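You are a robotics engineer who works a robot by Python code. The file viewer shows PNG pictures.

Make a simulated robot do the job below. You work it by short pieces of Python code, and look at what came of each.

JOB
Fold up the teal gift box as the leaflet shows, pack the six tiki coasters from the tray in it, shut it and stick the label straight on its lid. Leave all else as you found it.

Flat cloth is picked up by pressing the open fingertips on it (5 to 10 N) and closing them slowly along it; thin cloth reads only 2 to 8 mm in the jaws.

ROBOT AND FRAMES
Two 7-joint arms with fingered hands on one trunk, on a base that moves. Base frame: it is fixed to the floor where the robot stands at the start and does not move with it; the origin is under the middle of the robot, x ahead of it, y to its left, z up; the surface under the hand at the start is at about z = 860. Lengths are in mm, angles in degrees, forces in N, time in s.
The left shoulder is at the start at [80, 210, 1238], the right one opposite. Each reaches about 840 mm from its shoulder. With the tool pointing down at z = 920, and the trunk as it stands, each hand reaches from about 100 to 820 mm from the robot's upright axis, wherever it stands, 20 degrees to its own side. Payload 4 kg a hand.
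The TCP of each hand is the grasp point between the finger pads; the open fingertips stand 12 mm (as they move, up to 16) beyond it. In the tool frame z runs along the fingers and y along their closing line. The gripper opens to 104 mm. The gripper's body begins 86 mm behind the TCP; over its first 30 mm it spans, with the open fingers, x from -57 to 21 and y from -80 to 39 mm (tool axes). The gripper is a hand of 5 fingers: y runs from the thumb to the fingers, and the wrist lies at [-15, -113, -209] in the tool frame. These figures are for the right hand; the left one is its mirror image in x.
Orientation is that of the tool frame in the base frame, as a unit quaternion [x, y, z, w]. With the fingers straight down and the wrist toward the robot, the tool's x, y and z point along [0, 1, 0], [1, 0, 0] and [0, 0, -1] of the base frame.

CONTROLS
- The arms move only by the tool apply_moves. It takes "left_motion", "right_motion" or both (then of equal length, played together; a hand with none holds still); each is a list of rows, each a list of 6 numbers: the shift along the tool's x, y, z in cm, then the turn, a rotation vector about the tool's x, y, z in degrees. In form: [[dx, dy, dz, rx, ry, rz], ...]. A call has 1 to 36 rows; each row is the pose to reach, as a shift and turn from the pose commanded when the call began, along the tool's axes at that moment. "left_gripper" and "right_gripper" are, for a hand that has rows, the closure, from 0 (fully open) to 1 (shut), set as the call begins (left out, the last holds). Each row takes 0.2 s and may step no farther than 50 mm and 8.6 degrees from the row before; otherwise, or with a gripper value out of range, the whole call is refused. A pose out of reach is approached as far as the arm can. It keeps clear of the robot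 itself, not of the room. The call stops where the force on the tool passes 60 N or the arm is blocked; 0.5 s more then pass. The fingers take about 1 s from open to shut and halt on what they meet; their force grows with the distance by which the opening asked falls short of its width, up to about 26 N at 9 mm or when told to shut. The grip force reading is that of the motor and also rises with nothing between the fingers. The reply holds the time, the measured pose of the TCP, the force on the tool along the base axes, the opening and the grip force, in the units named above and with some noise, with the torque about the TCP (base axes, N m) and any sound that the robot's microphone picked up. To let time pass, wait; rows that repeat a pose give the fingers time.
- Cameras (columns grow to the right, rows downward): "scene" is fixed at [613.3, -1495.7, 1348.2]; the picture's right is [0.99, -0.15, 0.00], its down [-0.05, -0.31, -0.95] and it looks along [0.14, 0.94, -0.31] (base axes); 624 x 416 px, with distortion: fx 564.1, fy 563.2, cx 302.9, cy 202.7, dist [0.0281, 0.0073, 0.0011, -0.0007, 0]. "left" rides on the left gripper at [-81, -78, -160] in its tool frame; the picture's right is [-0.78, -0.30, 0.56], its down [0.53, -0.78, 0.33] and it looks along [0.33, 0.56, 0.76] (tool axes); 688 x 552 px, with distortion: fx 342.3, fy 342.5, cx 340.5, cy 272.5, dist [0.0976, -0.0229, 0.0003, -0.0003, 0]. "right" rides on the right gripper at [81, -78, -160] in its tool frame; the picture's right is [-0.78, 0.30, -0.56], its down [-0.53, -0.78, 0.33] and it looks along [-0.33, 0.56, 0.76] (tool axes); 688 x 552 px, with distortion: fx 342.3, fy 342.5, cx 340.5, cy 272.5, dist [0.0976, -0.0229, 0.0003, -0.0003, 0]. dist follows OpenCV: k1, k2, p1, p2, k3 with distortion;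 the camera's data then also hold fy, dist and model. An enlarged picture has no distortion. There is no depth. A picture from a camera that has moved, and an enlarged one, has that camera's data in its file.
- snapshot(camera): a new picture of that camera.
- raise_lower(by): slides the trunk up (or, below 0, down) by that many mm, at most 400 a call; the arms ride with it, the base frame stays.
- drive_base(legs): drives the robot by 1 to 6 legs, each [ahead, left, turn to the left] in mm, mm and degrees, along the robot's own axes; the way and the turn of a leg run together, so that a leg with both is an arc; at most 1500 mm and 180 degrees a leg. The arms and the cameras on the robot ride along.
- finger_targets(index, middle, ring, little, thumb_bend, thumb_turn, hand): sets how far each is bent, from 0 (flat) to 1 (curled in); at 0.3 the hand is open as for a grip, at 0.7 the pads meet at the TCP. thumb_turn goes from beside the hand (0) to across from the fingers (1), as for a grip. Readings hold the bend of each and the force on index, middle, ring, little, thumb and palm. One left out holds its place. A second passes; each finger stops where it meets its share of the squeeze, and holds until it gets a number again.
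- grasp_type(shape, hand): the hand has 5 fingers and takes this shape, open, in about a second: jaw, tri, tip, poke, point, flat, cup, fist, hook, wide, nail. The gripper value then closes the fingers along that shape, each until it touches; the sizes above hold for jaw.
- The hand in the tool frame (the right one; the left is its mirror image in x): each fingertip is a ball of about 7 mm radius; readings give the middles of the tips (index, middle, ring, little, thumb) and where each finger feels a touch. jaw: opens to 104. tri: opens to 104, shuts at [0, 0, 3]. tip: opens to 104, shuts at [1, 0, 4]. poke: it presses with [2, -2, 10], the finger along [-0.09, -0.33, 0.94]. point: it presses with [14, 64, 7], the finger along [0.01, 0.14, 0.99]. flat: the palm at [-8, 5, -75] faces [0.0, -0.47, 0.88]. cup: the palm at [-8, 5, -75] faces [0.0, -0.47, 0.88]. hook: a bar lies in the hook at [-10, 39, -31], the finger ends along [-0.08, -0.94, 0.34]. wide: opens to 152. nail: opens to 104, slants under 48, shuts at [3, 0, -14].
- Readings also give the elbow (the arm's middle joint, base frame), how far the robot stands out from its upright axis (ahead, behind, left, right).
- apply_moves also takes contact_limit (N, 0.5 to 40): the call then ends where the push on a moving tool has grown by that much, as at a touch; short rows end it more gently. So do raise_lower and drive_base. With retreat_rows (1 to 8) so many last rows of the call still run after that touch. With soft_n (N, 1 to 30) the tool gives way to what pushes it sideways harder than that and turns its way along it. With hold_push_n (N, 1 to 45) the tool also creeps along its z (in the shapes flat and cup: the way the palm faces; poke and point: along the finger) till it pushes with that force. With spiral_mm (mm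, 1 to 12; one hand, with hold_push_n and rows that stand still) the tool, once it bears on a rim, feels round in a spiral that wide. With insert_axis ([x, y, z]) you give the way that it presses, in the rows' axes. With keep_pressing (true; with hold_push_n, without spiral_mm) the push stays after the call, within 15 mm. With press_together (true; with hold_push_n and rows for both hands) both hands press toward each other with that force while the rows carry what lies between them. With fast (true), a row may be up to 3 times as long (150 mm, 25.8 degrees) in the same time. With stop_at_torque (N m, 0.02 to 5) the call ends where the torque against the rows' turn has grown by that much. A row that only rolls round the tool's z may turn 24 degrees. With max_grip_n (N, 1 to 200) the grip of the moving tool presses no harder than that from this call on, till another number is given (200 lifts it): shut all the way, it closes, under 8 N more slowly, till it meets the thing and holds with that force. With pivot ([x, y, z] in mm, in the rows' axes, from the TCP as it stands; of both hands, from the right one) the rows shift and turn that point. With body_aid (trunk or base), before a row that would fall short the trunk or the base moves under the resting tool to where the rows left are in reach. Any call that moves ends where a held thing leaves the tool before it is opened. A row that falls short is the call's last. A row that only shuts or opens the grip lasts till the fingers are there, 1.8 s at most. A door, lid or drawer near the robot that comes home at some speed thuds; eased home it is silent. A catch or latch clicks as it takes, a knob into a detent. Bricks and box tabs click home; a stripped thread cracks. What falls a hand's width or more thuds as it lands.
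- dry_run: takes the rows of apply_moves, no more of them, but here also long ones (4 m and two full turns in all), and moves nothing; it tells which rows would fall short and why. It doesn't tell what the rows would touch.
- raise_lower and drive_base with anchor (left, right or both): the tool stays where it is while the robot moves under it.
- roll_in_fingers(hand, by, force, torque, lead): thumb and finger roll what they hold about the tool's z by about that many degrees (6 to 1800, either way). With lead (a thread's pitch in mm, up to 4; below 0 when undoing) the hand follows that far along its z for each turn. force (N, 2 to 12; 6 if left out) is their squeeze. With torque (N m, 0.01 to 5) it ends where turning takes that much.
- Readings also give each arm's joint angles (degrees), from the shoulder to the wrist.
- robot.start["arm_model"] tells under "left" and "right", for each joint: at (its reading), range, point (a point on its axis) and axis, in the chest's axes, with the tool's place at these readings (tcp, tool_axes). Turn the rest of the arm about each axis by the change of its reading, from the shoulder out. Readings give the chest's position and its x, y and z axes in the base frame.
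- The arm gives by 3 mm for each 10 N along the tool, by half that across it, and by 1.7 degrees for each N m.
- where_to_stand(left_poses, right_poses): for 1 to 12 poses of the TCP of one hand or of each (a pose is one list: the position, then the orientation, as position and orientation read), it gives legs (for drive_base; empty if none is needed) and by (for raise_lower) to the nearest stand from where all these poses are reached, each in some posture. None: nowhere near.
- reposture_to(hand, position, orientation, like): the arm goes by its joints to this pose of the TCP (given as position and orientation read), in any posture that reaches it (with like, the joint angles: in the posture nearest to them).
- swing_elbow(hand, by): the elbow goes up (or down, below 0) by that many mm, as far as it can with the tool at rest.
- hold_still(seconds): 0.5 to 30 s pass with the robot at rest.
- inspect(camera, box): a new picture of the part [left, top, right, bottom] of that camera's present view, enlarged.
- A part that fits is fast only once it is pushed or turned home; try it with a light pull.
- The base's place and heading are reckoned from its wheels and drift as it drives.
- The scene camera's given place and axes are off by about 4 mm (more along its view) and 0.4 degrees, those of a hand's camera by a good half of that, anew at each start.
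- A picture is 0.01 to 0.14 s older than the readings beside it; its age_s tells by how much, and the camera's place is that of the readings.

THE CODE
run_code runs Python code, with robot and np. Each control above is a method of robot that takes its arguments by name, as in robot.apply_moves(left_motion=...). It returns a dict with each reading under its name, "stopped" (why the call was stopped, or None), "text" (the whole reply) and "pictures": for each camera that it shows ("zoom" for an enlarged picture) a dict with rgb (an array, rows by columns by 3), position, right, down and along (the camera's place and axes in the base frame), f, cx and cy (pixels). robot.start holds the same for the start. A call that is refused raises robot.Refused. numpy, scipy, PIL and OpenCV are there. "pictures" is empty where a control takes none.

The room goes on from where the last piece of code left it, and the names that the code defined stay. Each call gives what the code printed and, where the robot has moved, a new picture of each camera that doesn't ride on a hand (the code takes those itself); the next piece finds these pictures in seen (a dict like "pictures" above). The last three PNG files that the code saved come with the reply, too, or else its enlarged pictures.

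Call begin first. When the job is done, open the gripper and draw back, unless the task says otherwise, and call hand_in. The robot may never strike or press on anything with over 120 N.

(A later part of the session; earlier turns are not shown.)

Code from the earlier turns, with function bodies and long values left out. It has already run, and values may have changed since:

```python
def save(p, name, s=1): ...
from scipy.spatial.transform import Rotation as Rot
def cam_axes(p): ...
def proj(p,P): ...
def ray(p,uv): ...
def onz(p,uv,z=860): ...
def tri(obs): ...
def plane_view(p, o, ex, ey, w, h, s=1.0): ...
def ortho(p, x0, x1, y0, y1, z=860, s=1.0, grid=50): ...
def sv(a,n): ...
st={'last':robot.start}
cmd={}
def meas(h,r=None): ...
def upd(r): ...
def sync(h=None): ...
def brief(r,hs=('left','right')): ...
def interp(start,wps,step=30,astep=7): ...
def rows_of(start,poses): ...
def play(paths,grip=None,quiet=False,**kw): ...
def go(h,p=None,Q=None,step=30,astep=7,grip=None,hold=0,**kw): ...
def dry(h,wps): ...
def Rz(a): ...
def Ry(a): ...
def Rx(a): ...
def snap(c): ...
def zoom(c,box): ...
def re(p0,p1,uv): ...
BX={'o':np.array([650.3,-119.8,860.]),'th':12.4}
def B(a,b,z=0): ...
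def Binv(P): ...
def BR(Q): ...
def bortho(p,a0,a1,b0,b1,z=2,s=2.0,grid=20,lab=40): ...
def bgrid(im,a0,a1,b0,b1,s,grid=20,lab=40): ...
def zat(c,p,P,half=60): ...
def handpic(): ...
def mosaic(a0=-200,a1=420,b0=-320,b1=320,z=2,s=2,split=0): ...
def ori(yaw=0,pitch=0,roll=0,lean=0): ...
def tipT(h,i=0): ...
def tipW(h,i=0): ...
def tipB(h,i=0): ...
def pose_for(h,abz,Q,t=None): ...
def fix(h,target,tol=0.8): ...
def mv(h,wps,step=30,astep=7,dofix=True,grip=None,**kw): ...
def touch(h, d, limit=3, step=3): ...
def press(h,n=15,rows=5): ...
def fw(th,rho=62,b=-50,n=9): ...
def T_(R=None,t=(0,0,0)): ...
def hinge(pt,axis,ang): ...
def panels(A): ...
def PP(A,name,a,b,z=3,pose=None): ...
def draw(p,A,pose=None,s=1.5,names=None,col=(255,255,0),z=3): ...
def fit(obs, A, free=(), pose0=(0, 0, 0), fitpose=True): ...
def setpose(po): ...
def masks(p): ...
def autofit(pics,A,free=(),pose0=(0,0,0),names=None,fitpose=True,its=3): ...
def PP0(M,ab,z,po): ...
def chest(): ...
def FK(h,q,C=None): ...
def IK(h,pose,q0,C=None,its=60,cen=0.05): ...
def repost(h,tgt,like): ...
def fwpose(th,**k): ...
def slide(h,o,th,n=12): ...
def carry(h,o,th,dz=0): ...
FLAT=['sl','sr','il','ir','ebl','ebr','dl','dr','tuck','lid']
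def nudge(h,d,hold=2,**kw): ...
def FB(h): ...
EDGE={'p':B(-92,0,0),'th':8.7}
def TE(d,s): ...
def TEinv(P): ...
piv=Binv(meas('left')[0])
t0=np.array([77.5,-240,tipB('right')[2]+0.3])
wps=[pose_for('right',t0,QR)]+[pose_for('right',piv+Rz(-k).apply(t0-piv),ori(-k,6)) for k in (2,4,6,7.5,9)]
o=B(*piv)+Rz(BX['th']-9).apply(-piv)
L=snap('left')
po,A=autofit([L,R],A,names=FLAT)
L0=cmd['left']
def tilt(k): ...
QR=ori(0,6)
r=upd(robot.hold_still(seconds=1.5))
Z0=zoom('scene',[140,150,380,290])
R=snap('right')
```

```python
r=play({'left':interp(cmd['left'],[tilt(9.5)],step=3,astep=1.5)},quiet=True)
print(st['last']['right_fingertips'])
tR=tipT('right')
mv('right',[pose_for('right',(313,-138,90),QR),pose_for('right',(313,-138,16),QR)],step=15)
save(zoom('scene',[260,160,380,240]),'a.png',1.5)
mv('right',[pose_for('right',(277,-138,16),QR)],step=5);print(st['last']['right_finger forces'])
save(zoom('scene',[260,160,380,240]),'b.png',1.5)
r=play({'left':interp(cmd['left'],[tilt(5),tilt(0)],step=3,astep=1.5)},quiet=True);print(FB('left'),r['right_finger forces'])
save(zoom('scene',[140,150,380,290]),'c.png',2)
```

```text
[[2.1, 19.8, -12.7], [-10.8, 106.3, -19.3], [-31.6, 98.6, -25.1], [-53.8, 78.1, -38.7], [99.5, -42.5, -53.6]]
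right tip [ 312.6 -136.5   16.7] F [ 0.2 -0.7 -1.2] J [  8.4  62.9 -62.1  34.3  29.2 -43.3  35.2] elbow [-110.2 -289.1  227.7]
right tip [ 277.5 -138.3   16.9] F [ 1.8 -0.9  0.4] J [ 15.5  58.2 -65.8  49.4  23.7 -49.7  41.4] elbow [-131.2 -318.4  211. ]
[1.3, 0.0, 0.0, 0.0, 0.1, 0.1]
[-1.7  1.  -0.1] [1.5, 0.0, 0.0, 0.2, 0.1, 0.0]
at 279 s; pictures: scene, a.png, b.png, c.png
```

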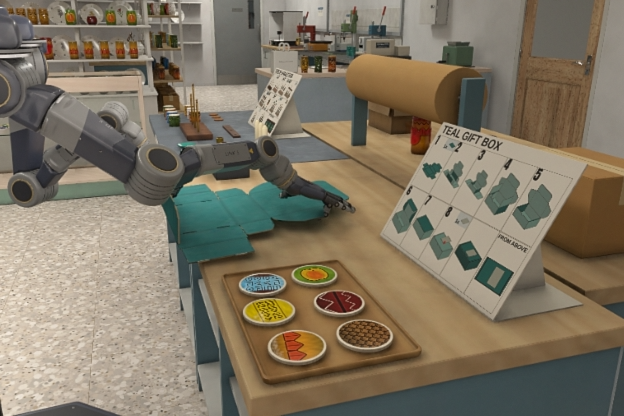

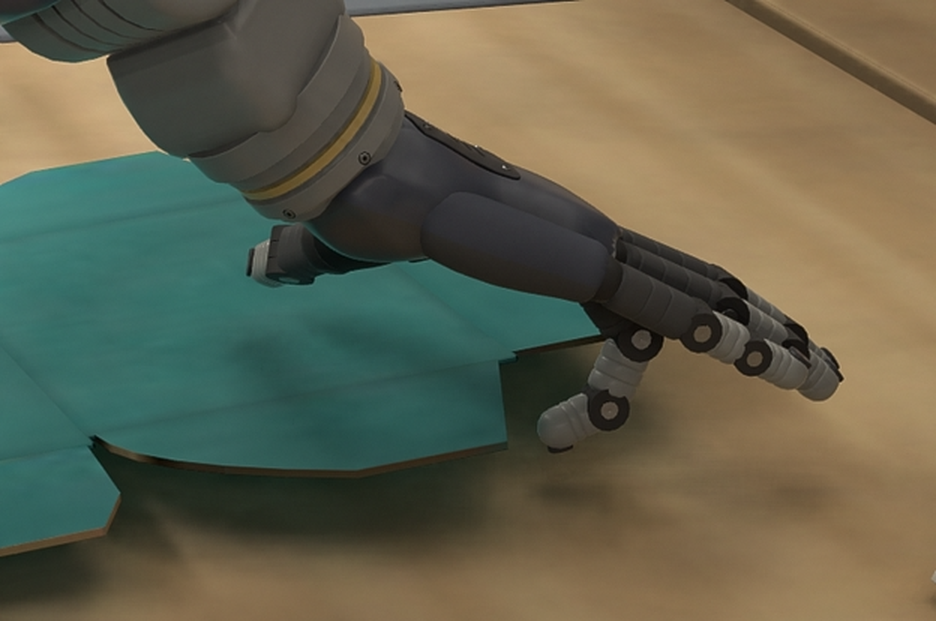

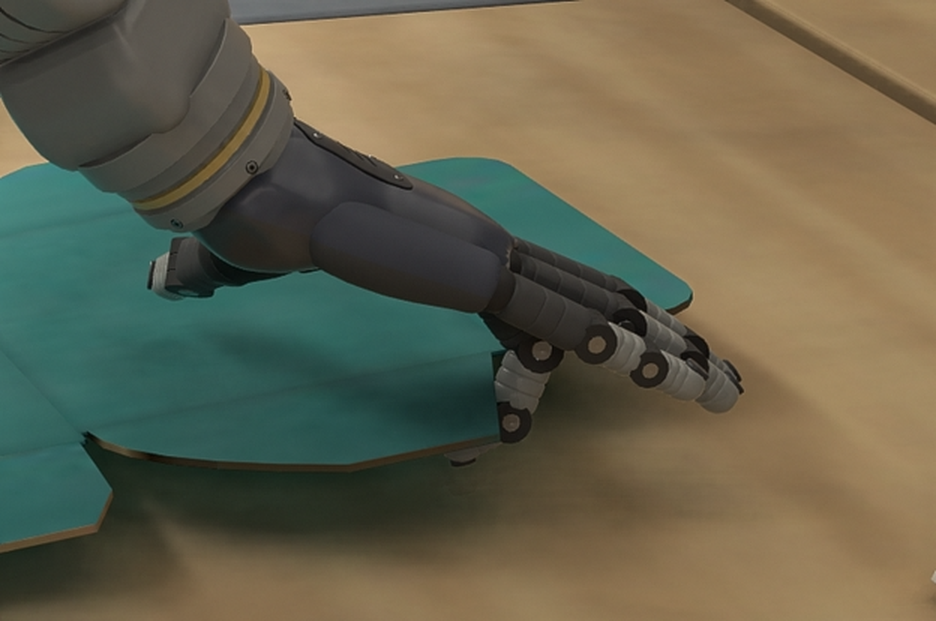

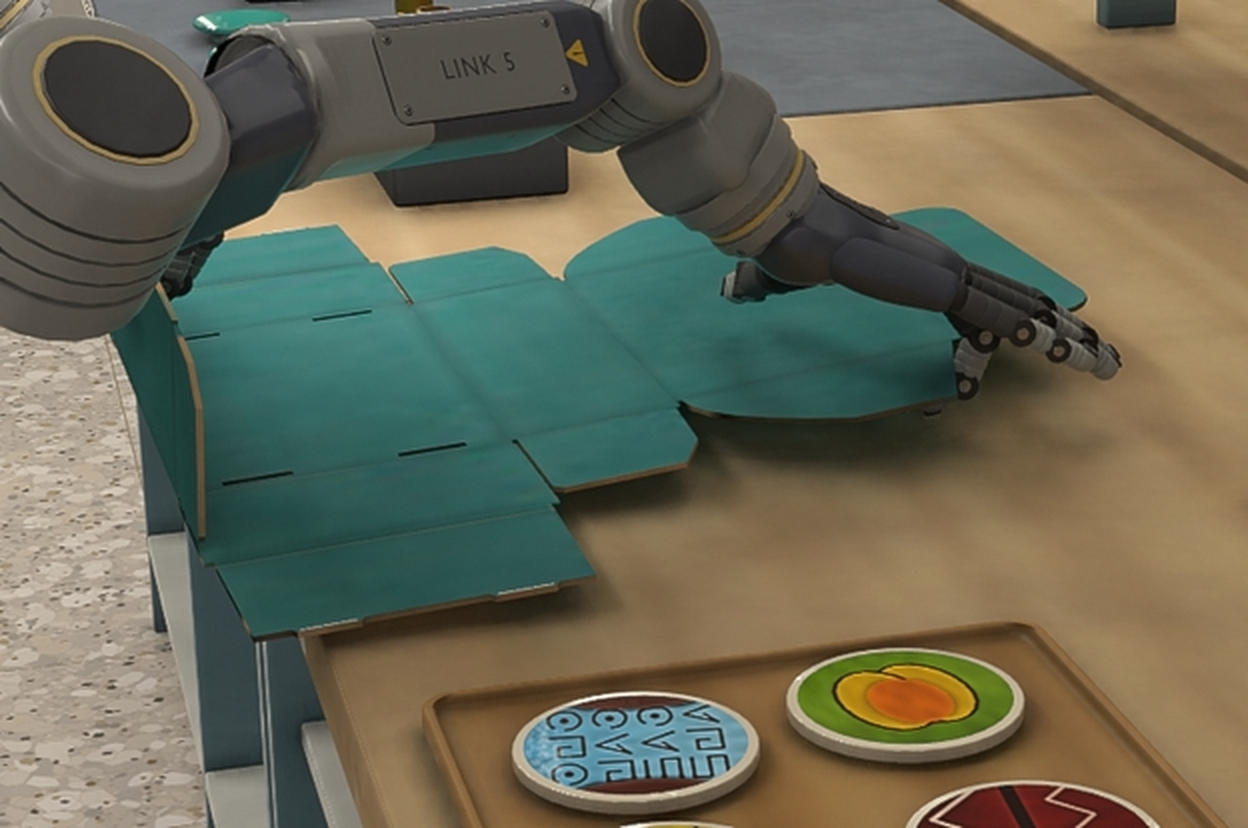

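```python
r=nudge('right',[4,0,0])
r=go('left',grip=0.0,hold=6,max_grip_n=200);sync('left')
QL=ori(0,0)
mv('left',[(B(-50,55,50),QL),(B(-50,55,30),QL)],step=10)
r=touch('left',[0,0,-25],3)
r=press('left',22)
print([tipB('left',i) for i in range(5)])
L=snap('left');R=snap('right');sv(draw(L,A),'a.png');sv(draw(R,A),'b.png')
sv(draw(zoom('scene',[140,150,380,290]),A,s=2),'c.png')
```

```text
L p [472.6 -79.7 912.8] cmd-p [-0.6 -0.4 -1.3] dR 0.2 F [ 0.6 -0.1  1.1] w 97.8 ff [0.  0.1 0.  0.1 0.1 0. ]
  >> left joints allow a turn about the tool's z of: [80.0, -190.0]
left tip [10.  50.1 26.9] F [ 0.5  0.  -0.4] J [-70.    3.2  42.9 117.3 -16.8 -85.3  20.8] elbow [-395.   172.3   75.4]
L p [493.7 -54.9 880.5] cmd-p [0. 0. 0.] dR 0.0 F [ 0.8 -0.7  0.1] w 96.7 ff [0.1 0.1 0.1 0.  0.6 0. ]
STOPPED: stopped in row 6 (left hand): the force on the tool changed by as much as was asked; the commanded pose now lies on the row's line, as far along as the tool got
  >> left joints allow a turn about the tool's z of: [90.0, -190.0] | stopped in row 6 (left hand): the force on the tool changed by as much as was asked; the commanded pose now lies on the row's line, as far along as the tool got
left touch tip [10.3 49.4 17.8]
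L p [494.  -54.5 871.5] cmd-p [0. 0. 0.] dR 0.0 F [-5.2  0.2 17.2] w 97.6 ff [ 0.  17.4  0.   0.1  0.5  0. ]
  >> left joints allow a turn about the tool's z of: [100.0, -190.0]
tip [10.7 49.9 11.2]
[array([10.7, 49.9, 11.2]), array([11.4, 66.7, 11. ]), array([10.7, 83.4, 14.3]), array([ 8. , 97.9, 32.5]), array([-107.8,   54.9,    8.2])]
at 293 s; pictures: scene, a.png, b.png, c.png
```

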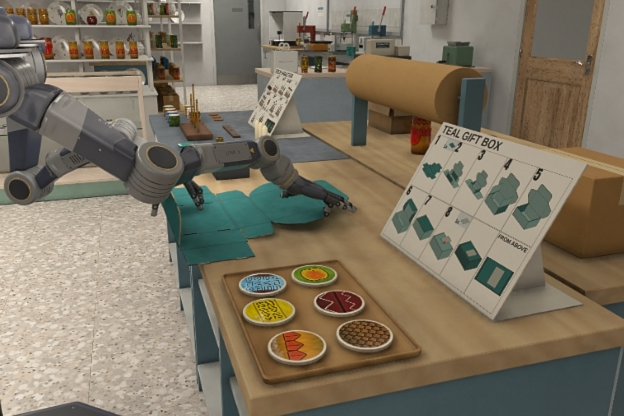

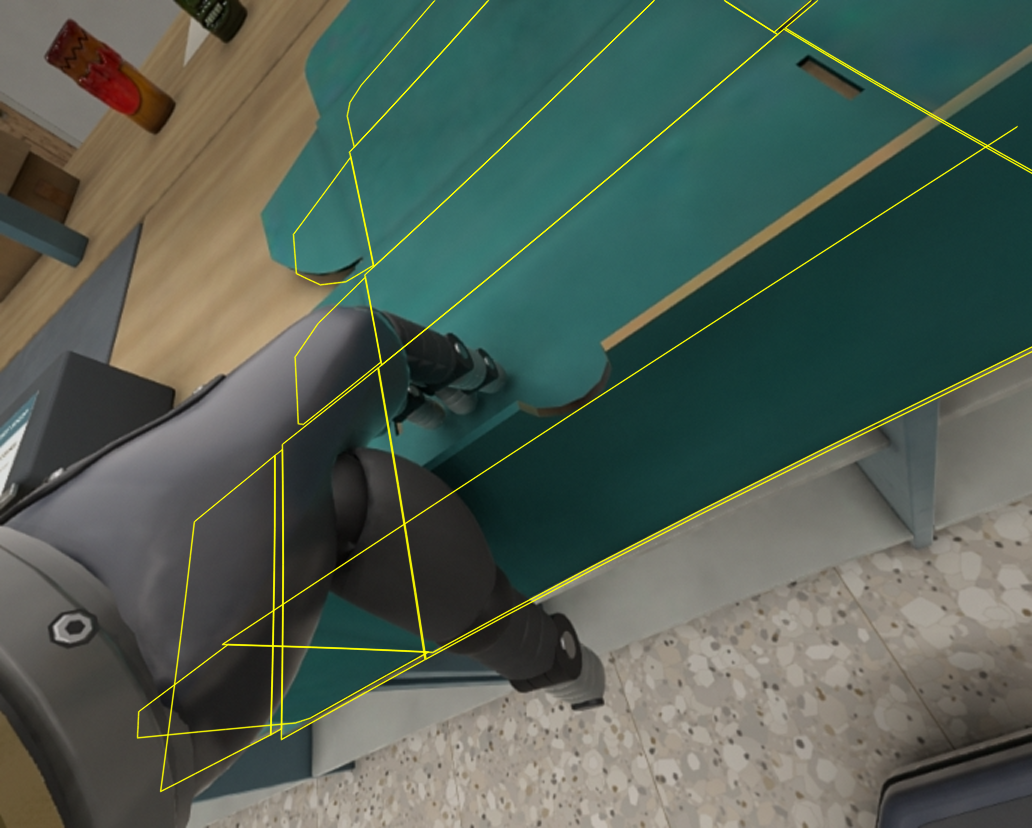

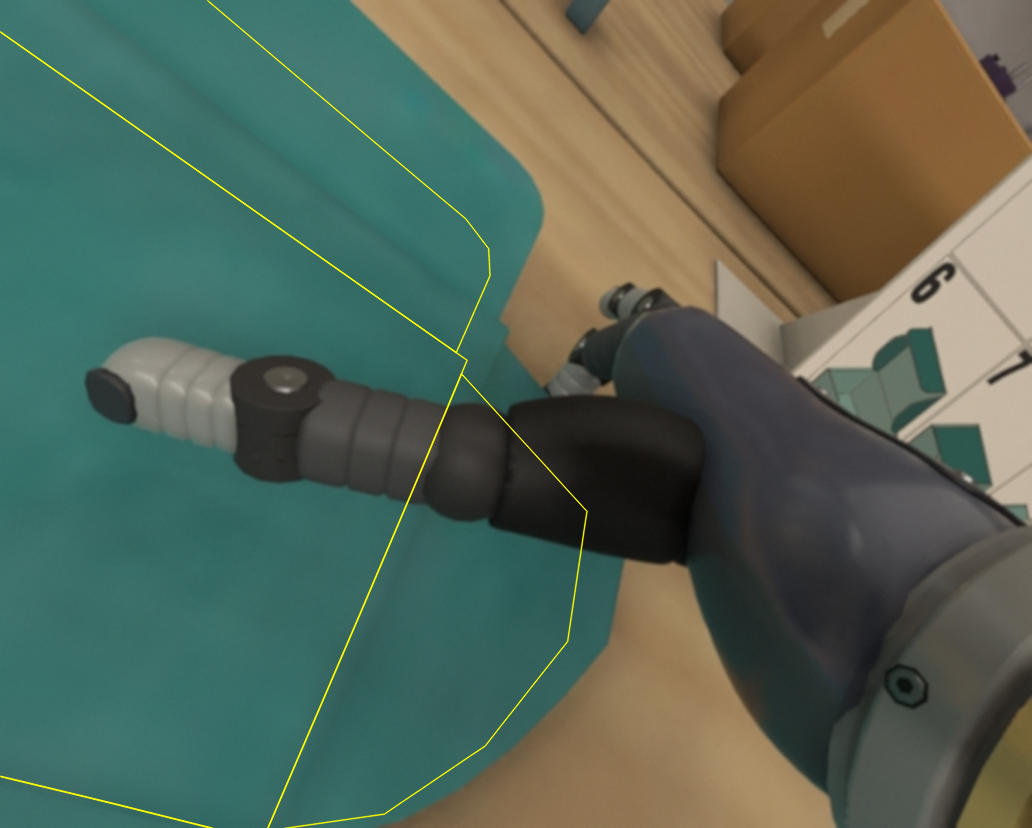

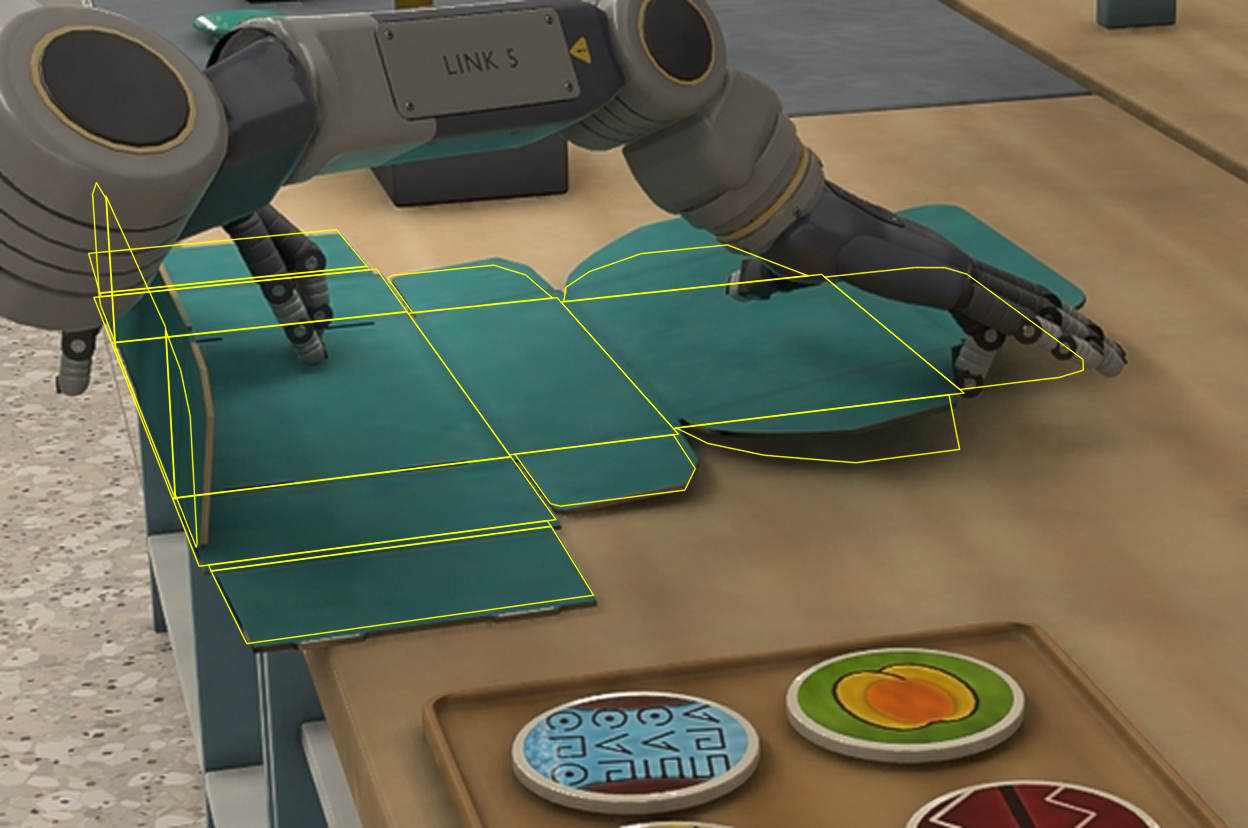

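```python
def hook(th,lam=None,s=120,b=-138,n=9):
    lam=np.interp(th,[0,35],[7,28]) if lam is None else lam
    t=np.radians(th);f=np.radians(th+lam)
    return (78+82.5*np.cos(t)+s*np.cos(f)+n*np.sin(f),b,1.5+82.5*np.sin(t)+s*np.sin(f)-n*np.cos(f))
def hookpose(th,**k): return pose_for('right',hook(th,**k),ori(0,np.interp(th,[0,60,100,135],[6,8,22,45])),tR)
ims=[]
for seg in ([4,8,12,16,20],[25,30,35,40]):
    r=play({'right':interp(cmd['right'],[hookpose(t) for t in seg],step=10)},quiet=True)
    print(seg[-1],tipB('right'),r['right_finger forces'],FB('right'),'L',r['left_finger forces'],r['right_joint angles'])
    ims.append(draw(zoom('scene',[140,110,380,270]),dict(fw=95,bw=seg[-1],lid=np.interp(seg[-1],[0,35],[7,28])),s=1.5))
sv(ims[0],'a.png');sv(ims[1],'b.png');R=snap('right');sv(draw(R,dict(fw=95,bw=40,lid=28)),'c.png')
```

```text
20 [ 254.5 -139.7   98.9] [1.5, 0.0, 0.1, 0.1, 0.1, 0.0] [ 0.6  0.4 -2.1] L [0.0, 20.3, 0.0, 0.0, 0.1, 0.1] [21.3, 61.7, -64.4, 64.9, 26.3, -63.0, 40.5]
40 [ 194.9 -139.7  163.6] [1.6, 0.1, 0.1, 0.0, 0.0, 0.0] [ 1.3 -0.2  0.8] L [0.0, 21.5, 0.0, 0.0, 0.1, 0.0] [27.3, 62.3, -63.8, 84.6, 26.6, -78.3, 44.0]
at 298 s; pictures: scene, a.png, b.png, c.png
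```

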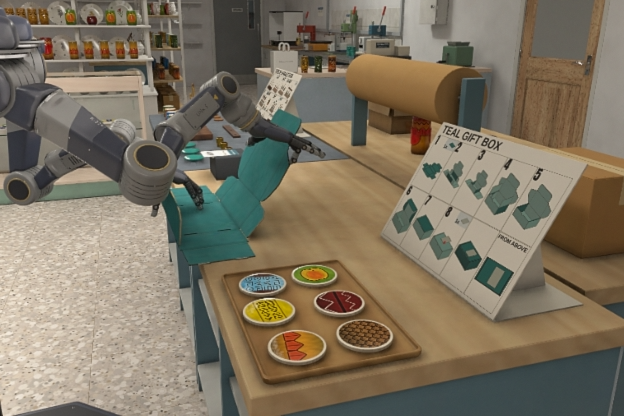

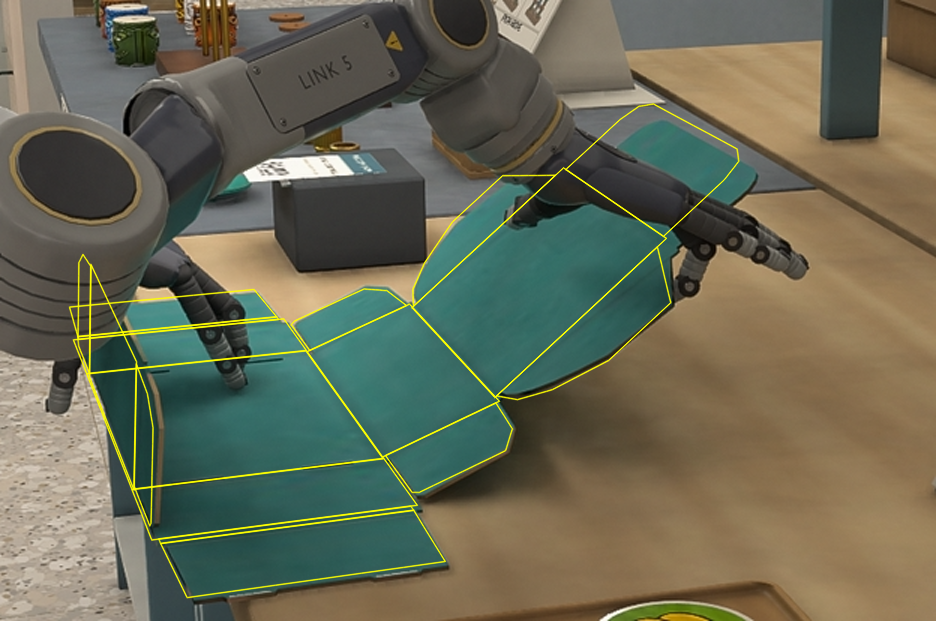

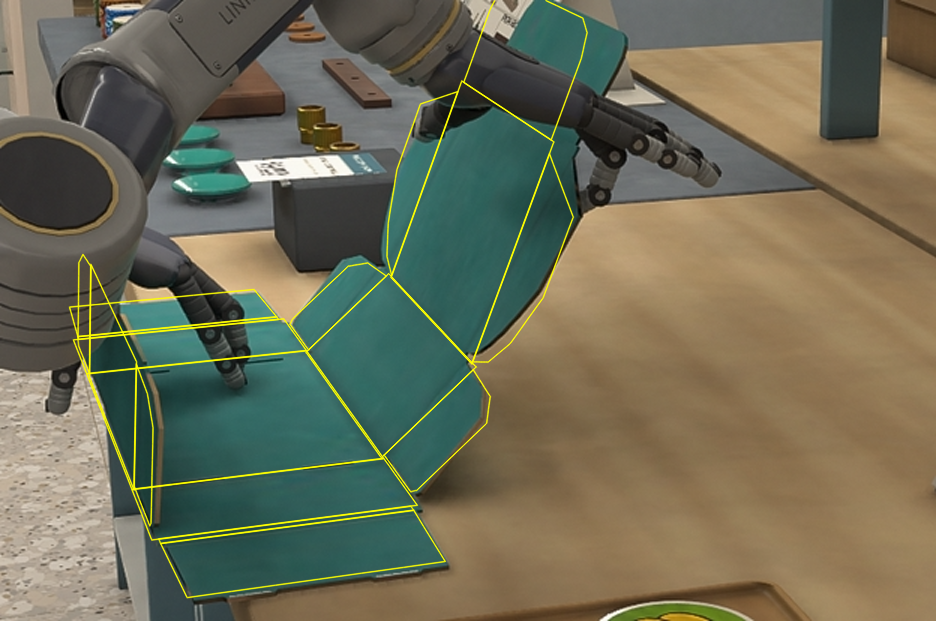

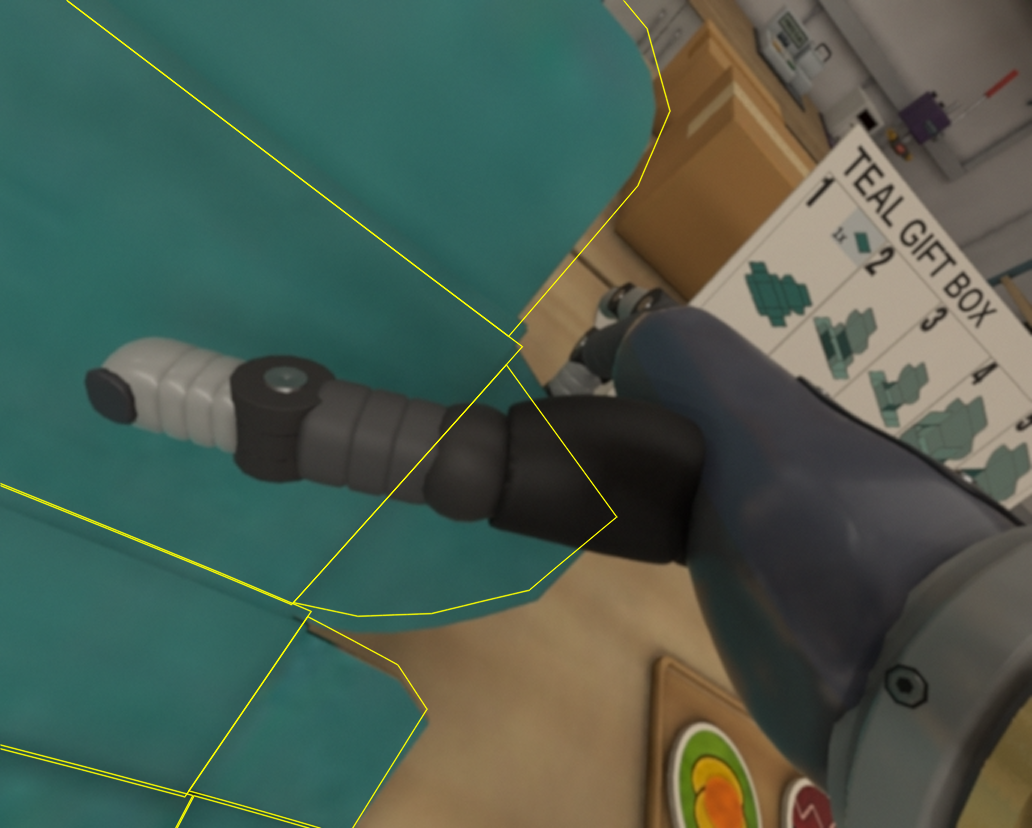

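```python
def hook(th,lam=None,s=121,b=-138,n=6):
    lam=np.interp(th,[0,35],[7,21]) if lam is None else lam
    t=np.radians(th);f=np.radians(th+lam)
    return (78+82.5*np.cos(t)+s*np.cos(f)+n*np.sin(f),b,1.5+82.5*np.sin(t)+s*np.sin(f)-n*np.cos(f))
ims=[]
for seg in ([46,50,55,60,65,70],[75,80,85,90],[95,100,105]):
    r=play({'right':interp(cmd['right'],[hookpose(t) for t in seg],step=10)},quiet=True)
    print(seg[-1],tipB('right'),r['right_finger forces'],FB('right'),'L',r['left_finger forces'],r['right_joint angles'])
    ims.append(draw(zoom('scene',[110,90,380,270]),dict(fw=95,bw=seg[-1],lid=21),s=1.5))
    if r['stopped'] or 'short' in r['text']: break
for im,n in zip(ims,'abc'): sv(im,n+'.png')
```

```text
70 [ 112.  -138.7  202.2] [1.1, 0.0, 0.0, 0.0, 0.0, 0.0] [ 1.2 -0.7  0.7] L [0.1, 22.0, 0.0, 0.1, 0.2, 0.0] [33.9, 59.0, -65.8, 107.4, 22.4, -90.8, 50.0]
90 [  40.3 -142.   201.9] [1.0, 0.0, 0.0, 0.0, 0.0, 0.0] [ 0.8 -0.2 -0.4] L [0.1, 21.5, 0.0, 0.0, 0.2, 0.1] [42.1, 50.6, -76.6, 125.6, 9.1, -94.3, 55.2]
105 [  -8.8 -140.2  183.5] [1.1, 0.0, 0.1, 0.0, 0.0, 0.1] [ 1.4 -1.3 -0.3] L [0.1, 21.9, 0.0, 0.1, 0.2, 0.0] [54.0, 43.5, -98.9, 135.3, -10.3, -91.3, 60.8]
at 305 s; pictures: scene, a.png, b.png, c.png
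```

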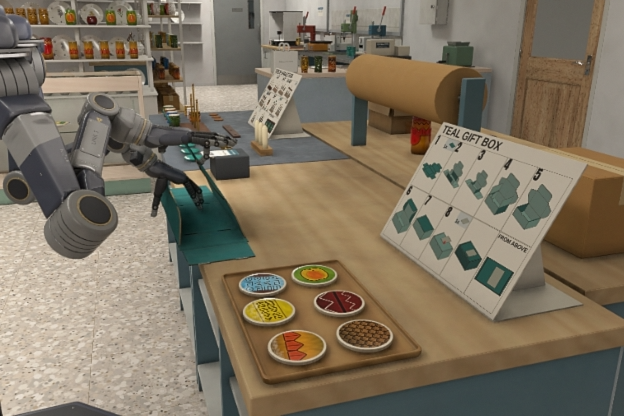

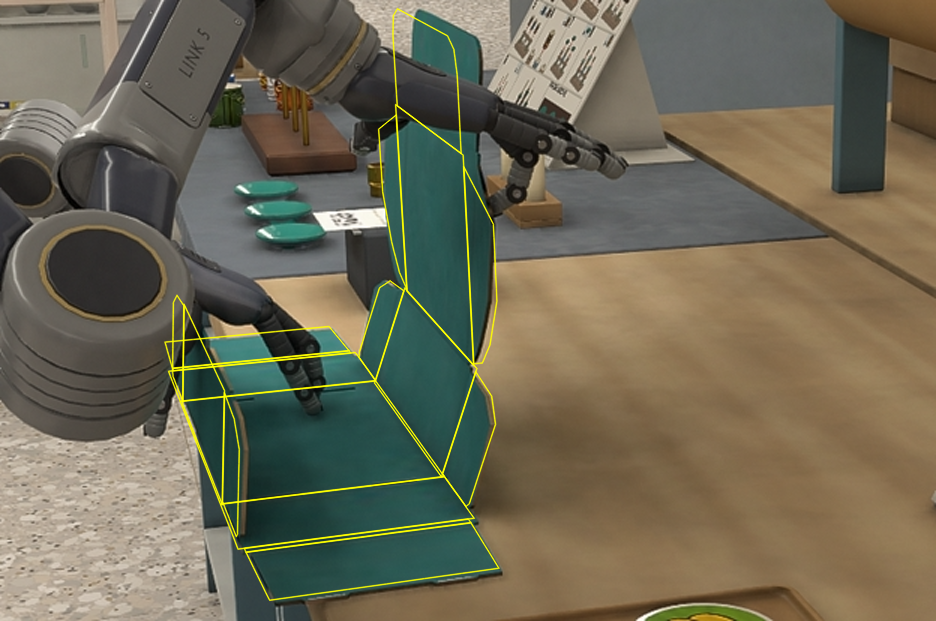

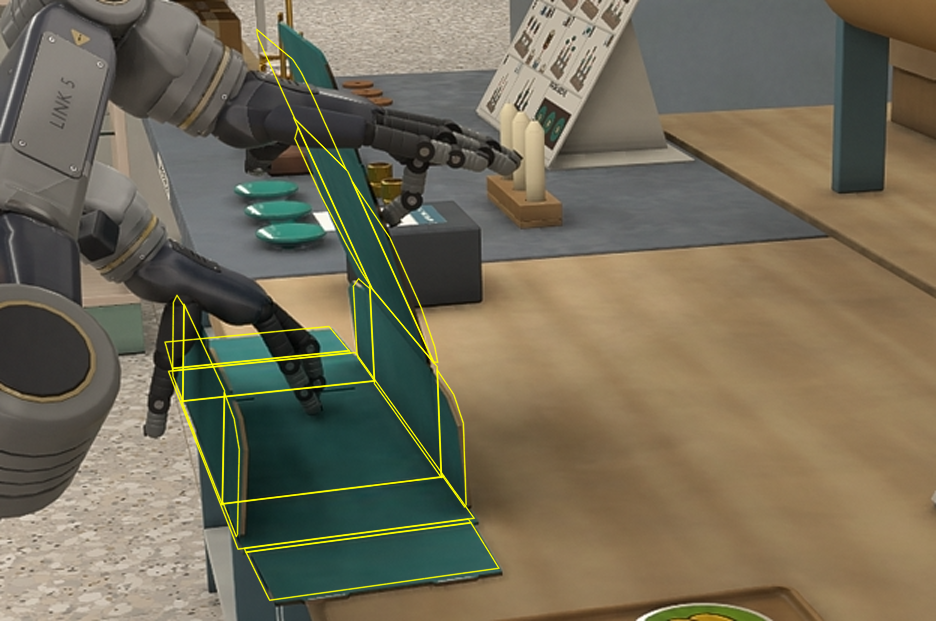

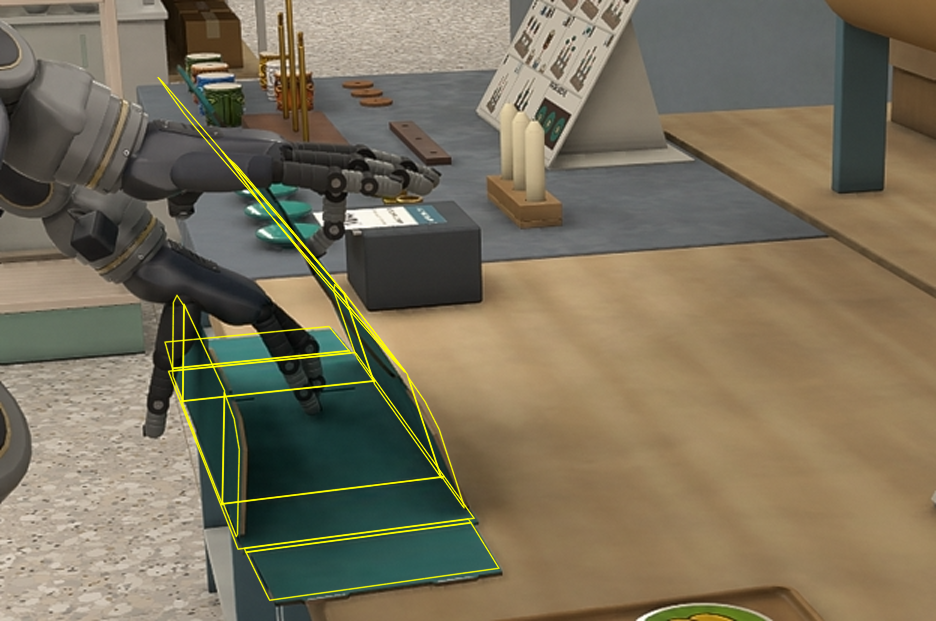

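```python
r=play({'right':interp(cmd['right'],[hookpose(t) for t in range(100,30,-5)],step=12)},quiet=True);print(r['right_finger forces'])
Z0=zoom('scene',[110,90,380,270]);sv(draw(Z0,dict(fw=95,bw=60,lid=-3),s=1.5),'a.png')
sync('left')
mv('left',[(cmd['left'][0]+[0,0,110],cmd['left'][1]),(B(-60,200,200),ori(-40,0))],dofix=False)
L=snap('left');sv(draw(L,dict(fw=88,bw=60,lid=-3)),'b.png')
QL=ori(-85,0)
print(dry('left',[(B(20,222,130),QL),(B(20,222,15),QL)]))
```

```text
[0.0, 0.0, 0.0, 0.1, 0.0, 0.1]
left tip [ -7.6 158.6 180.9] F [ 1.  -0.1 -0.3] J [ -37.1   87.1   82.3  115.3  -58.8 -115.2 -109.7] elbow [-149.9  -10.   356.6]
every row is in reach
left fingertips at the last pose, as now bent (base frame): [[538.0, 65.0, 856.0], [554.0, 69.0, 854.0], [571.0, 74.0, 857.0], [586.0, 80.0, 875.0], [511.0, 180.0, 858.0]]
at 316 s; pictures: scene, a.png, b.png
```

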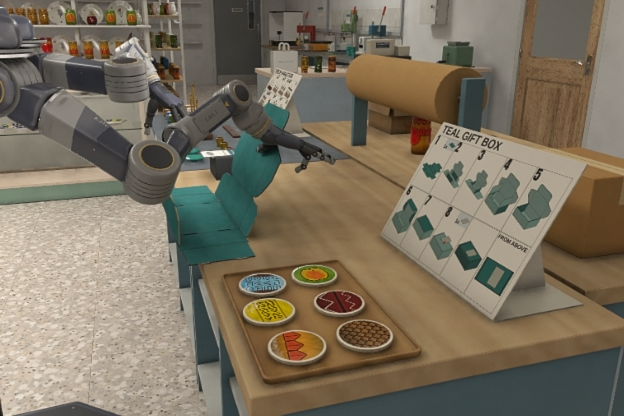

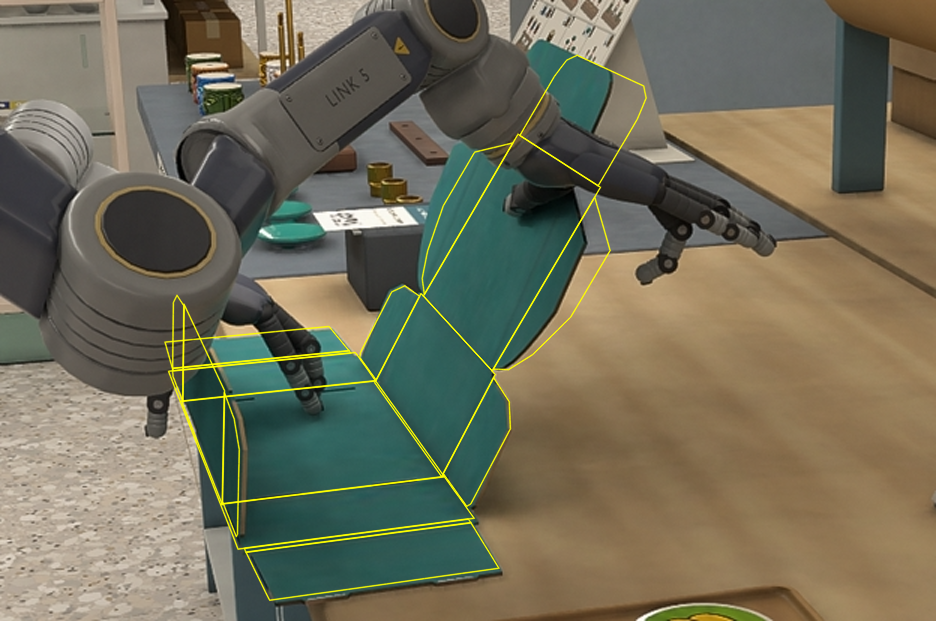

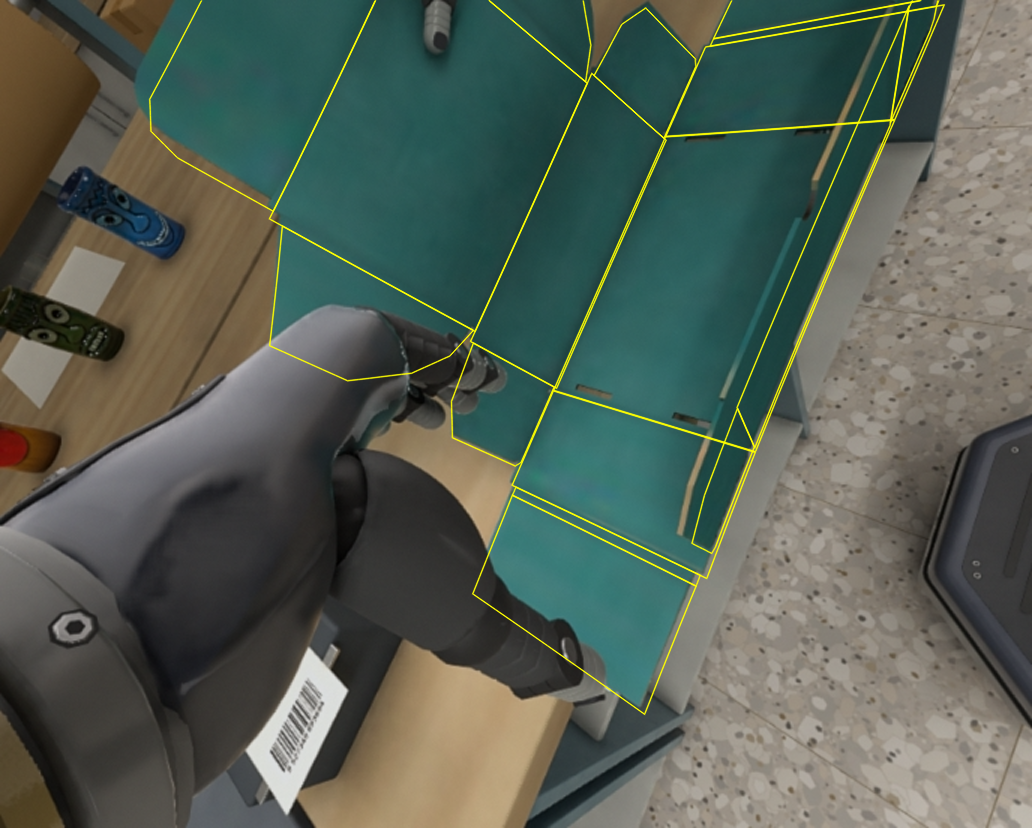

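```python
sync()
r=upd(robot.raise_lower(by=110,anchor='right'));sync();print(r['stopped'],r['trunk travel left (down, up)'])
QL=ori(-45,0)
mv('left',[(B(22,248,130),QL),(B(22,248,30),QL)],grip=0.3)
r=touch('left',[0,0,-25],3)
r=press('left',25)
print([tipB('left',i) for i in range(5)])
print(dry('right',[hookpose(t) for t in (60,80,100,120,130,138)]))
save(zoom('scene',[110,90,380,270]),'a.png',1.5)
```

```text
None [-720.0, 120.0]
left tip [ 47.7 212.3  26.3] F [ 0.7  0.2 -0.4] J [ -19.2   66.2  114.4   77.4  -36.3  -82.6 -125.7] elbow [-123.5   79.   373.4]
L p [525.5 147.2 875. ] cmd-p [0. 0. 0.] dR 0.0 F [-0.4 -0.1  1. ] w 72.7 ff [0.  1.  0.1 0.1 0.  0. ]
STOPPED: stopped in row 8 (left hand): the force on the tool changed by as much as was asked; the commanded pose now lies on the row's line, as far along as the tool got
  >> left joints allow a turn about the tool's z of: [100.0, -360.0] | stopped in row 8 (left hand): the force on the tool changed by as much as was asked; the commanded pose now lies on the row's line, as far along as the tool got
left touch tip [ 48.1 212.7  11.1]
L p [528.1 147.4 874.4] cmd-p [0. 0. 0.] dR 0.0 F [-3.   0.8 26.7] w 72.0 ff [ 4.8 11.1  0.   0.  11.   0. ]
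  >> left joints allow a turn about the tool's z of: [100.0, -360.0]
tip [ 50.8 212.5  10.8]
[array([ 50.8, 212.5,  10.8]), array([ 61.5, 224.4,  10.3]), array([ 75.9, 234.9,  15.3]), array([ 88.9, 244. ,  27.9]), array([ -8.2, 278.5,  10.6])]
every row is in reach
right fingertips at the last pose, as now bent (base frame): [[484.0, -254.0, 967.0], [541.0, -256.0, 1033.0], [537.0, -278.0, 1030.0], [517.0, -304.0, 1026.0], [394.0, -171.0, 952.0]]
at 329 s; pictures: scene, a.png
```

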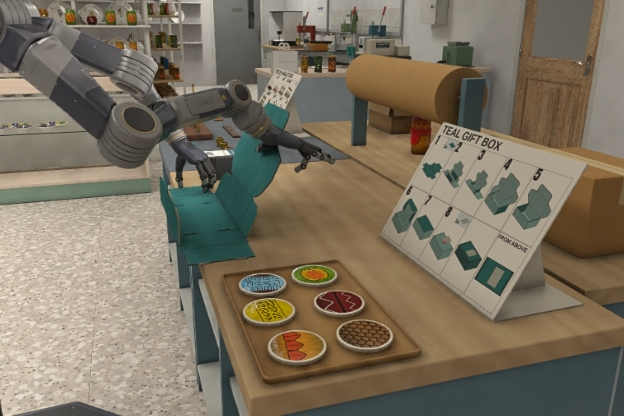

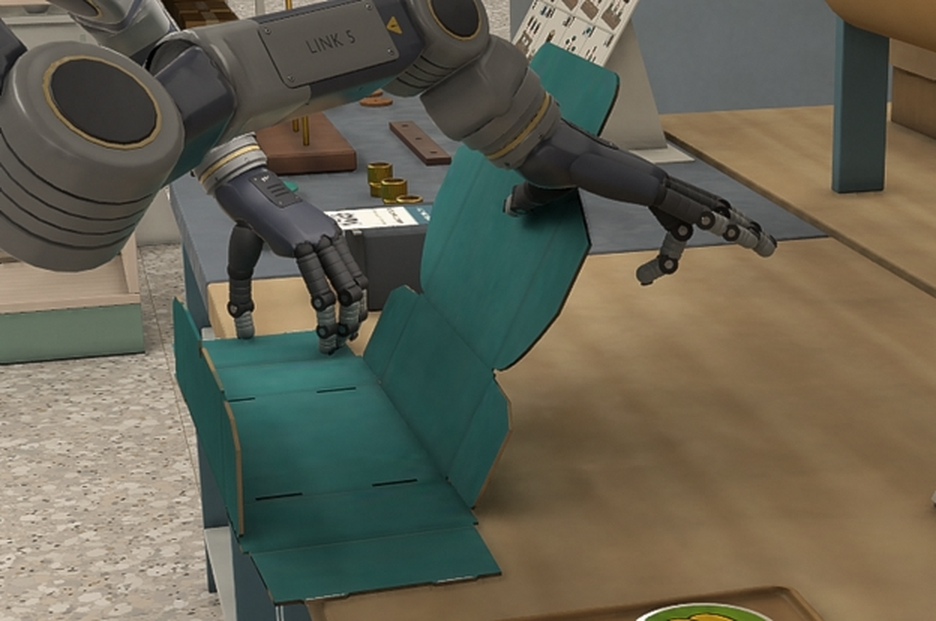

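```python
ims=[]
for seg in (list(range(40,101,5)),[105,110,115,120],[124,128]):
    r=play({'right':interp(cmd['right'],[hookpose(t) for t in seg],step=10)},quiet=True)
    print(seg[-1],tipB('right'),r['right_finger forces'],FB('right'),'L',r['left_finger forces'],r['right_joint angles'])
    ims.append(draw(zoom('scene',[90,110,320,280]),dict(fw=92,bw=seg[-1],lid=21),s=1.5))
    if r['stopped'] or 'short' in r['text']: break
sv(ims[1],'a.png');sv(ims[-1],'b.png');L=snap('left');sv(draw(L,dict(fw=92,bw=128,lid=21)),'c.png')
```

```text
100 [   5.  -139.1  192.9] [0.7, 0.0, 0.0, 0.0, 0.1, 0.0] [ 1.4 -0.3  1.2] L [4.2, 9.0, 0.0, 0.0, 12.2, 0.0] [74.8, 31.0, -119.1, 122.2, -22.1, -71.2, 59.5]
R p [ 516.8 -249.8  996. ] cmd-p [0. 0. 0.] dR 0.0 F [ 1.  -0.6  0. ] w 107.6 ff [0.9 0.  0.1 0.  0.  0.1]
  >> right hand out of reach, approached as far as the arm can: row 8 (row 8: joint 3 at its end (1 is at the shoulder); short by 5.0 mm and 1.0 degrees) | right joints allow a turn about the tool's z of: [200.0, 0.0]
120 [ -53.8 -139.2  158.7] [0.9, 0.0, 0.1, 0.0, 0.0, 0.1] [ 0.9 -0.8  0. ] L [4.4, 8.4, 0.0, 0.1, 11.7, 0.0] [51.5, 53.8, -146.9, 118.5, -41.8, -93.3, 110.6]
at 338 s; pictures: scene, a.png, b.png, c.png
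```

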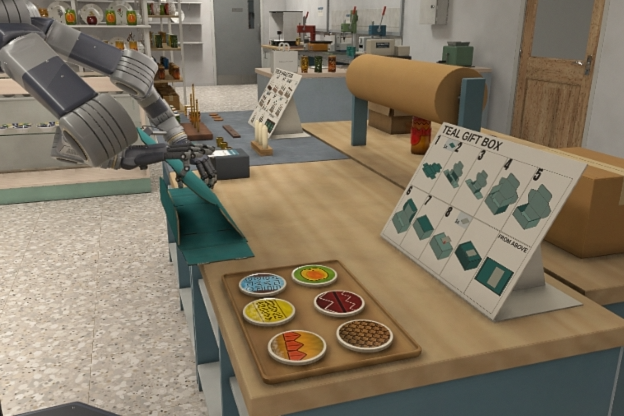

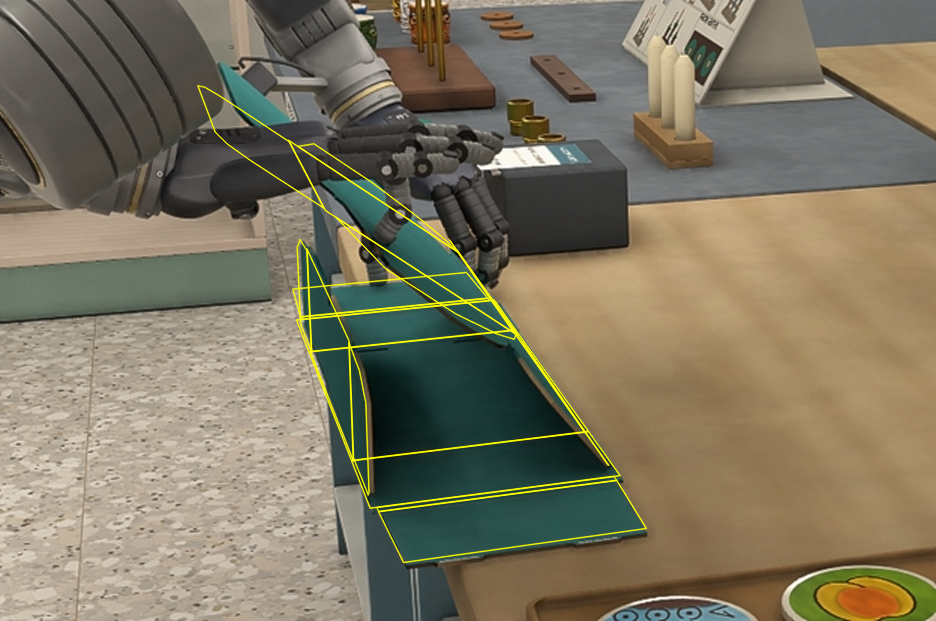

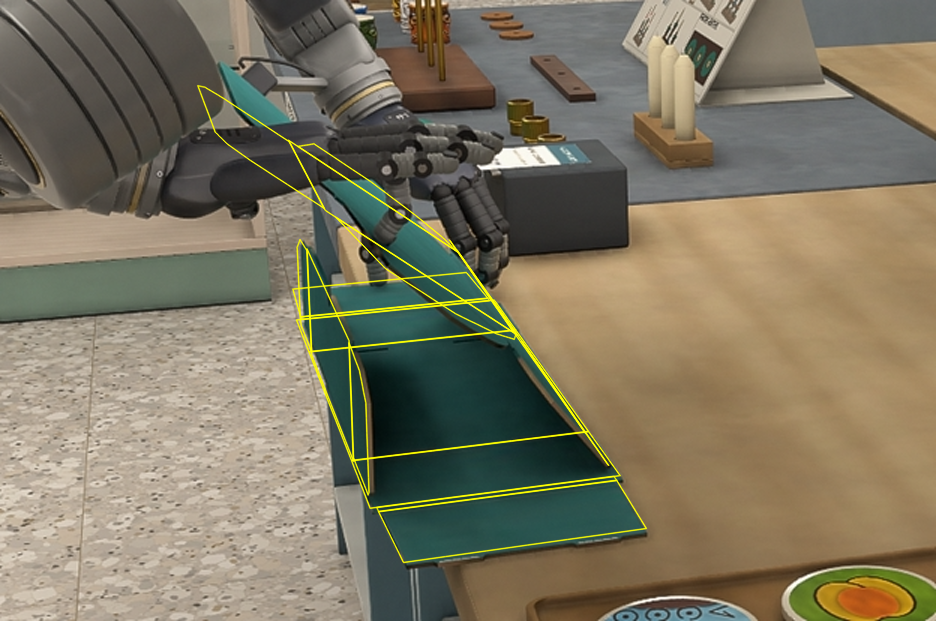

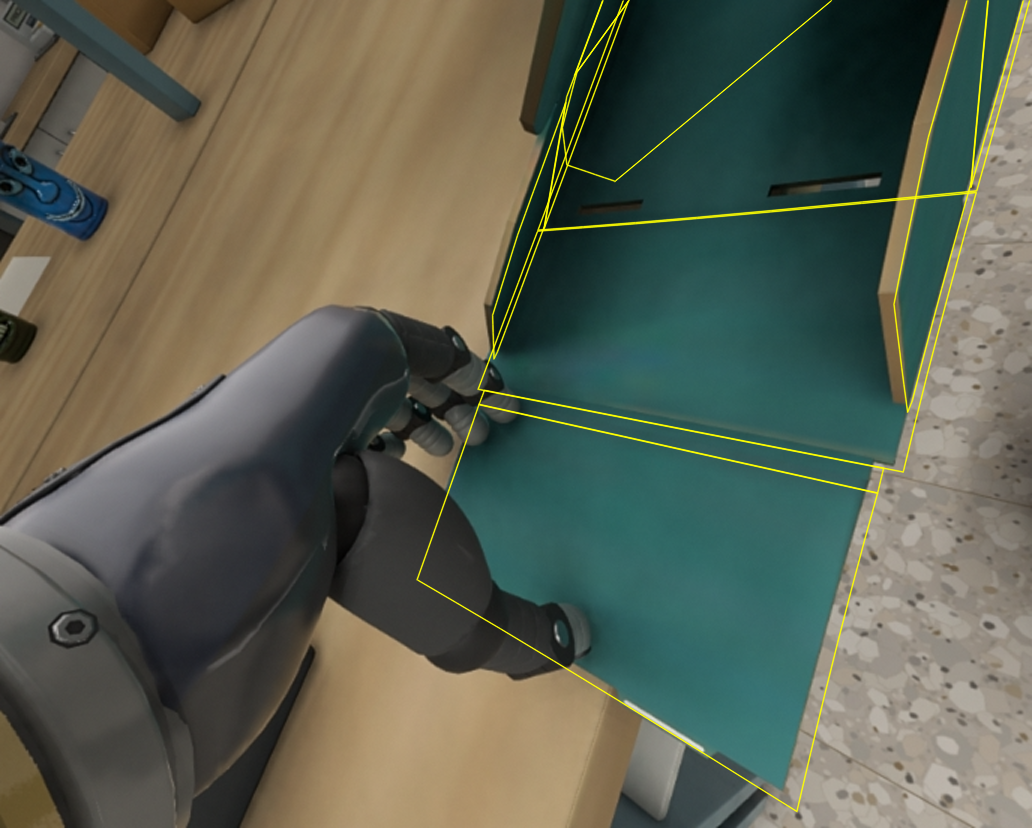

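```python
print(Binv(st['last']['right_elbow']))
r=upd(robot.drive_base(legs=[[-60,0,0]],anchor='both'));sync();print(r['stopped'],r['robot x, y, heading'],r['right_joint angles'],r['left_finger forces'],r['right_finger forces'])
print(tipB('right'),tipB('left'))
print(dry('right',[hookpose(t) for t in (124,128,132,136)]))
L=snap('left');sv(draw(L,dict(fw=92,bw=122,lid=10)),'c.png')
```

```text
[-216.8 -439.3  319.4]
None [50.1, -233.8, 12.7] [49.7, 56.2, -135.6, 112.7, -34.8, -82.9, 108.3] [3.0, 9.1, 0.0, 0.0, 13.2, 0.0] [0.8, 0.0, 0.0, 0.0, 0.0, 0.0]
[ -53.2 -138.9  158.6] [ 50.6 210.2   8.9]
right hand would fall short: row 4 (row 4: joint 3 at its end (1 is at the shoulder); short by 14.0 mm and 2.0 degrees; another posture of the arm reaches the last pose; with body_aid the robot looks for a place from which the rows are in reach)
right fingertips at the last pose, as now bent (base frame): [[490.0, -253.0, 973.0], [546.0, -255.0, 1038.0], [542.0, -277.0, 1035.0], [522.0, -303.0, 1032.0], [398.0, -171.0, 957.0]]
at 340 s; pictures: scene, c.png
```

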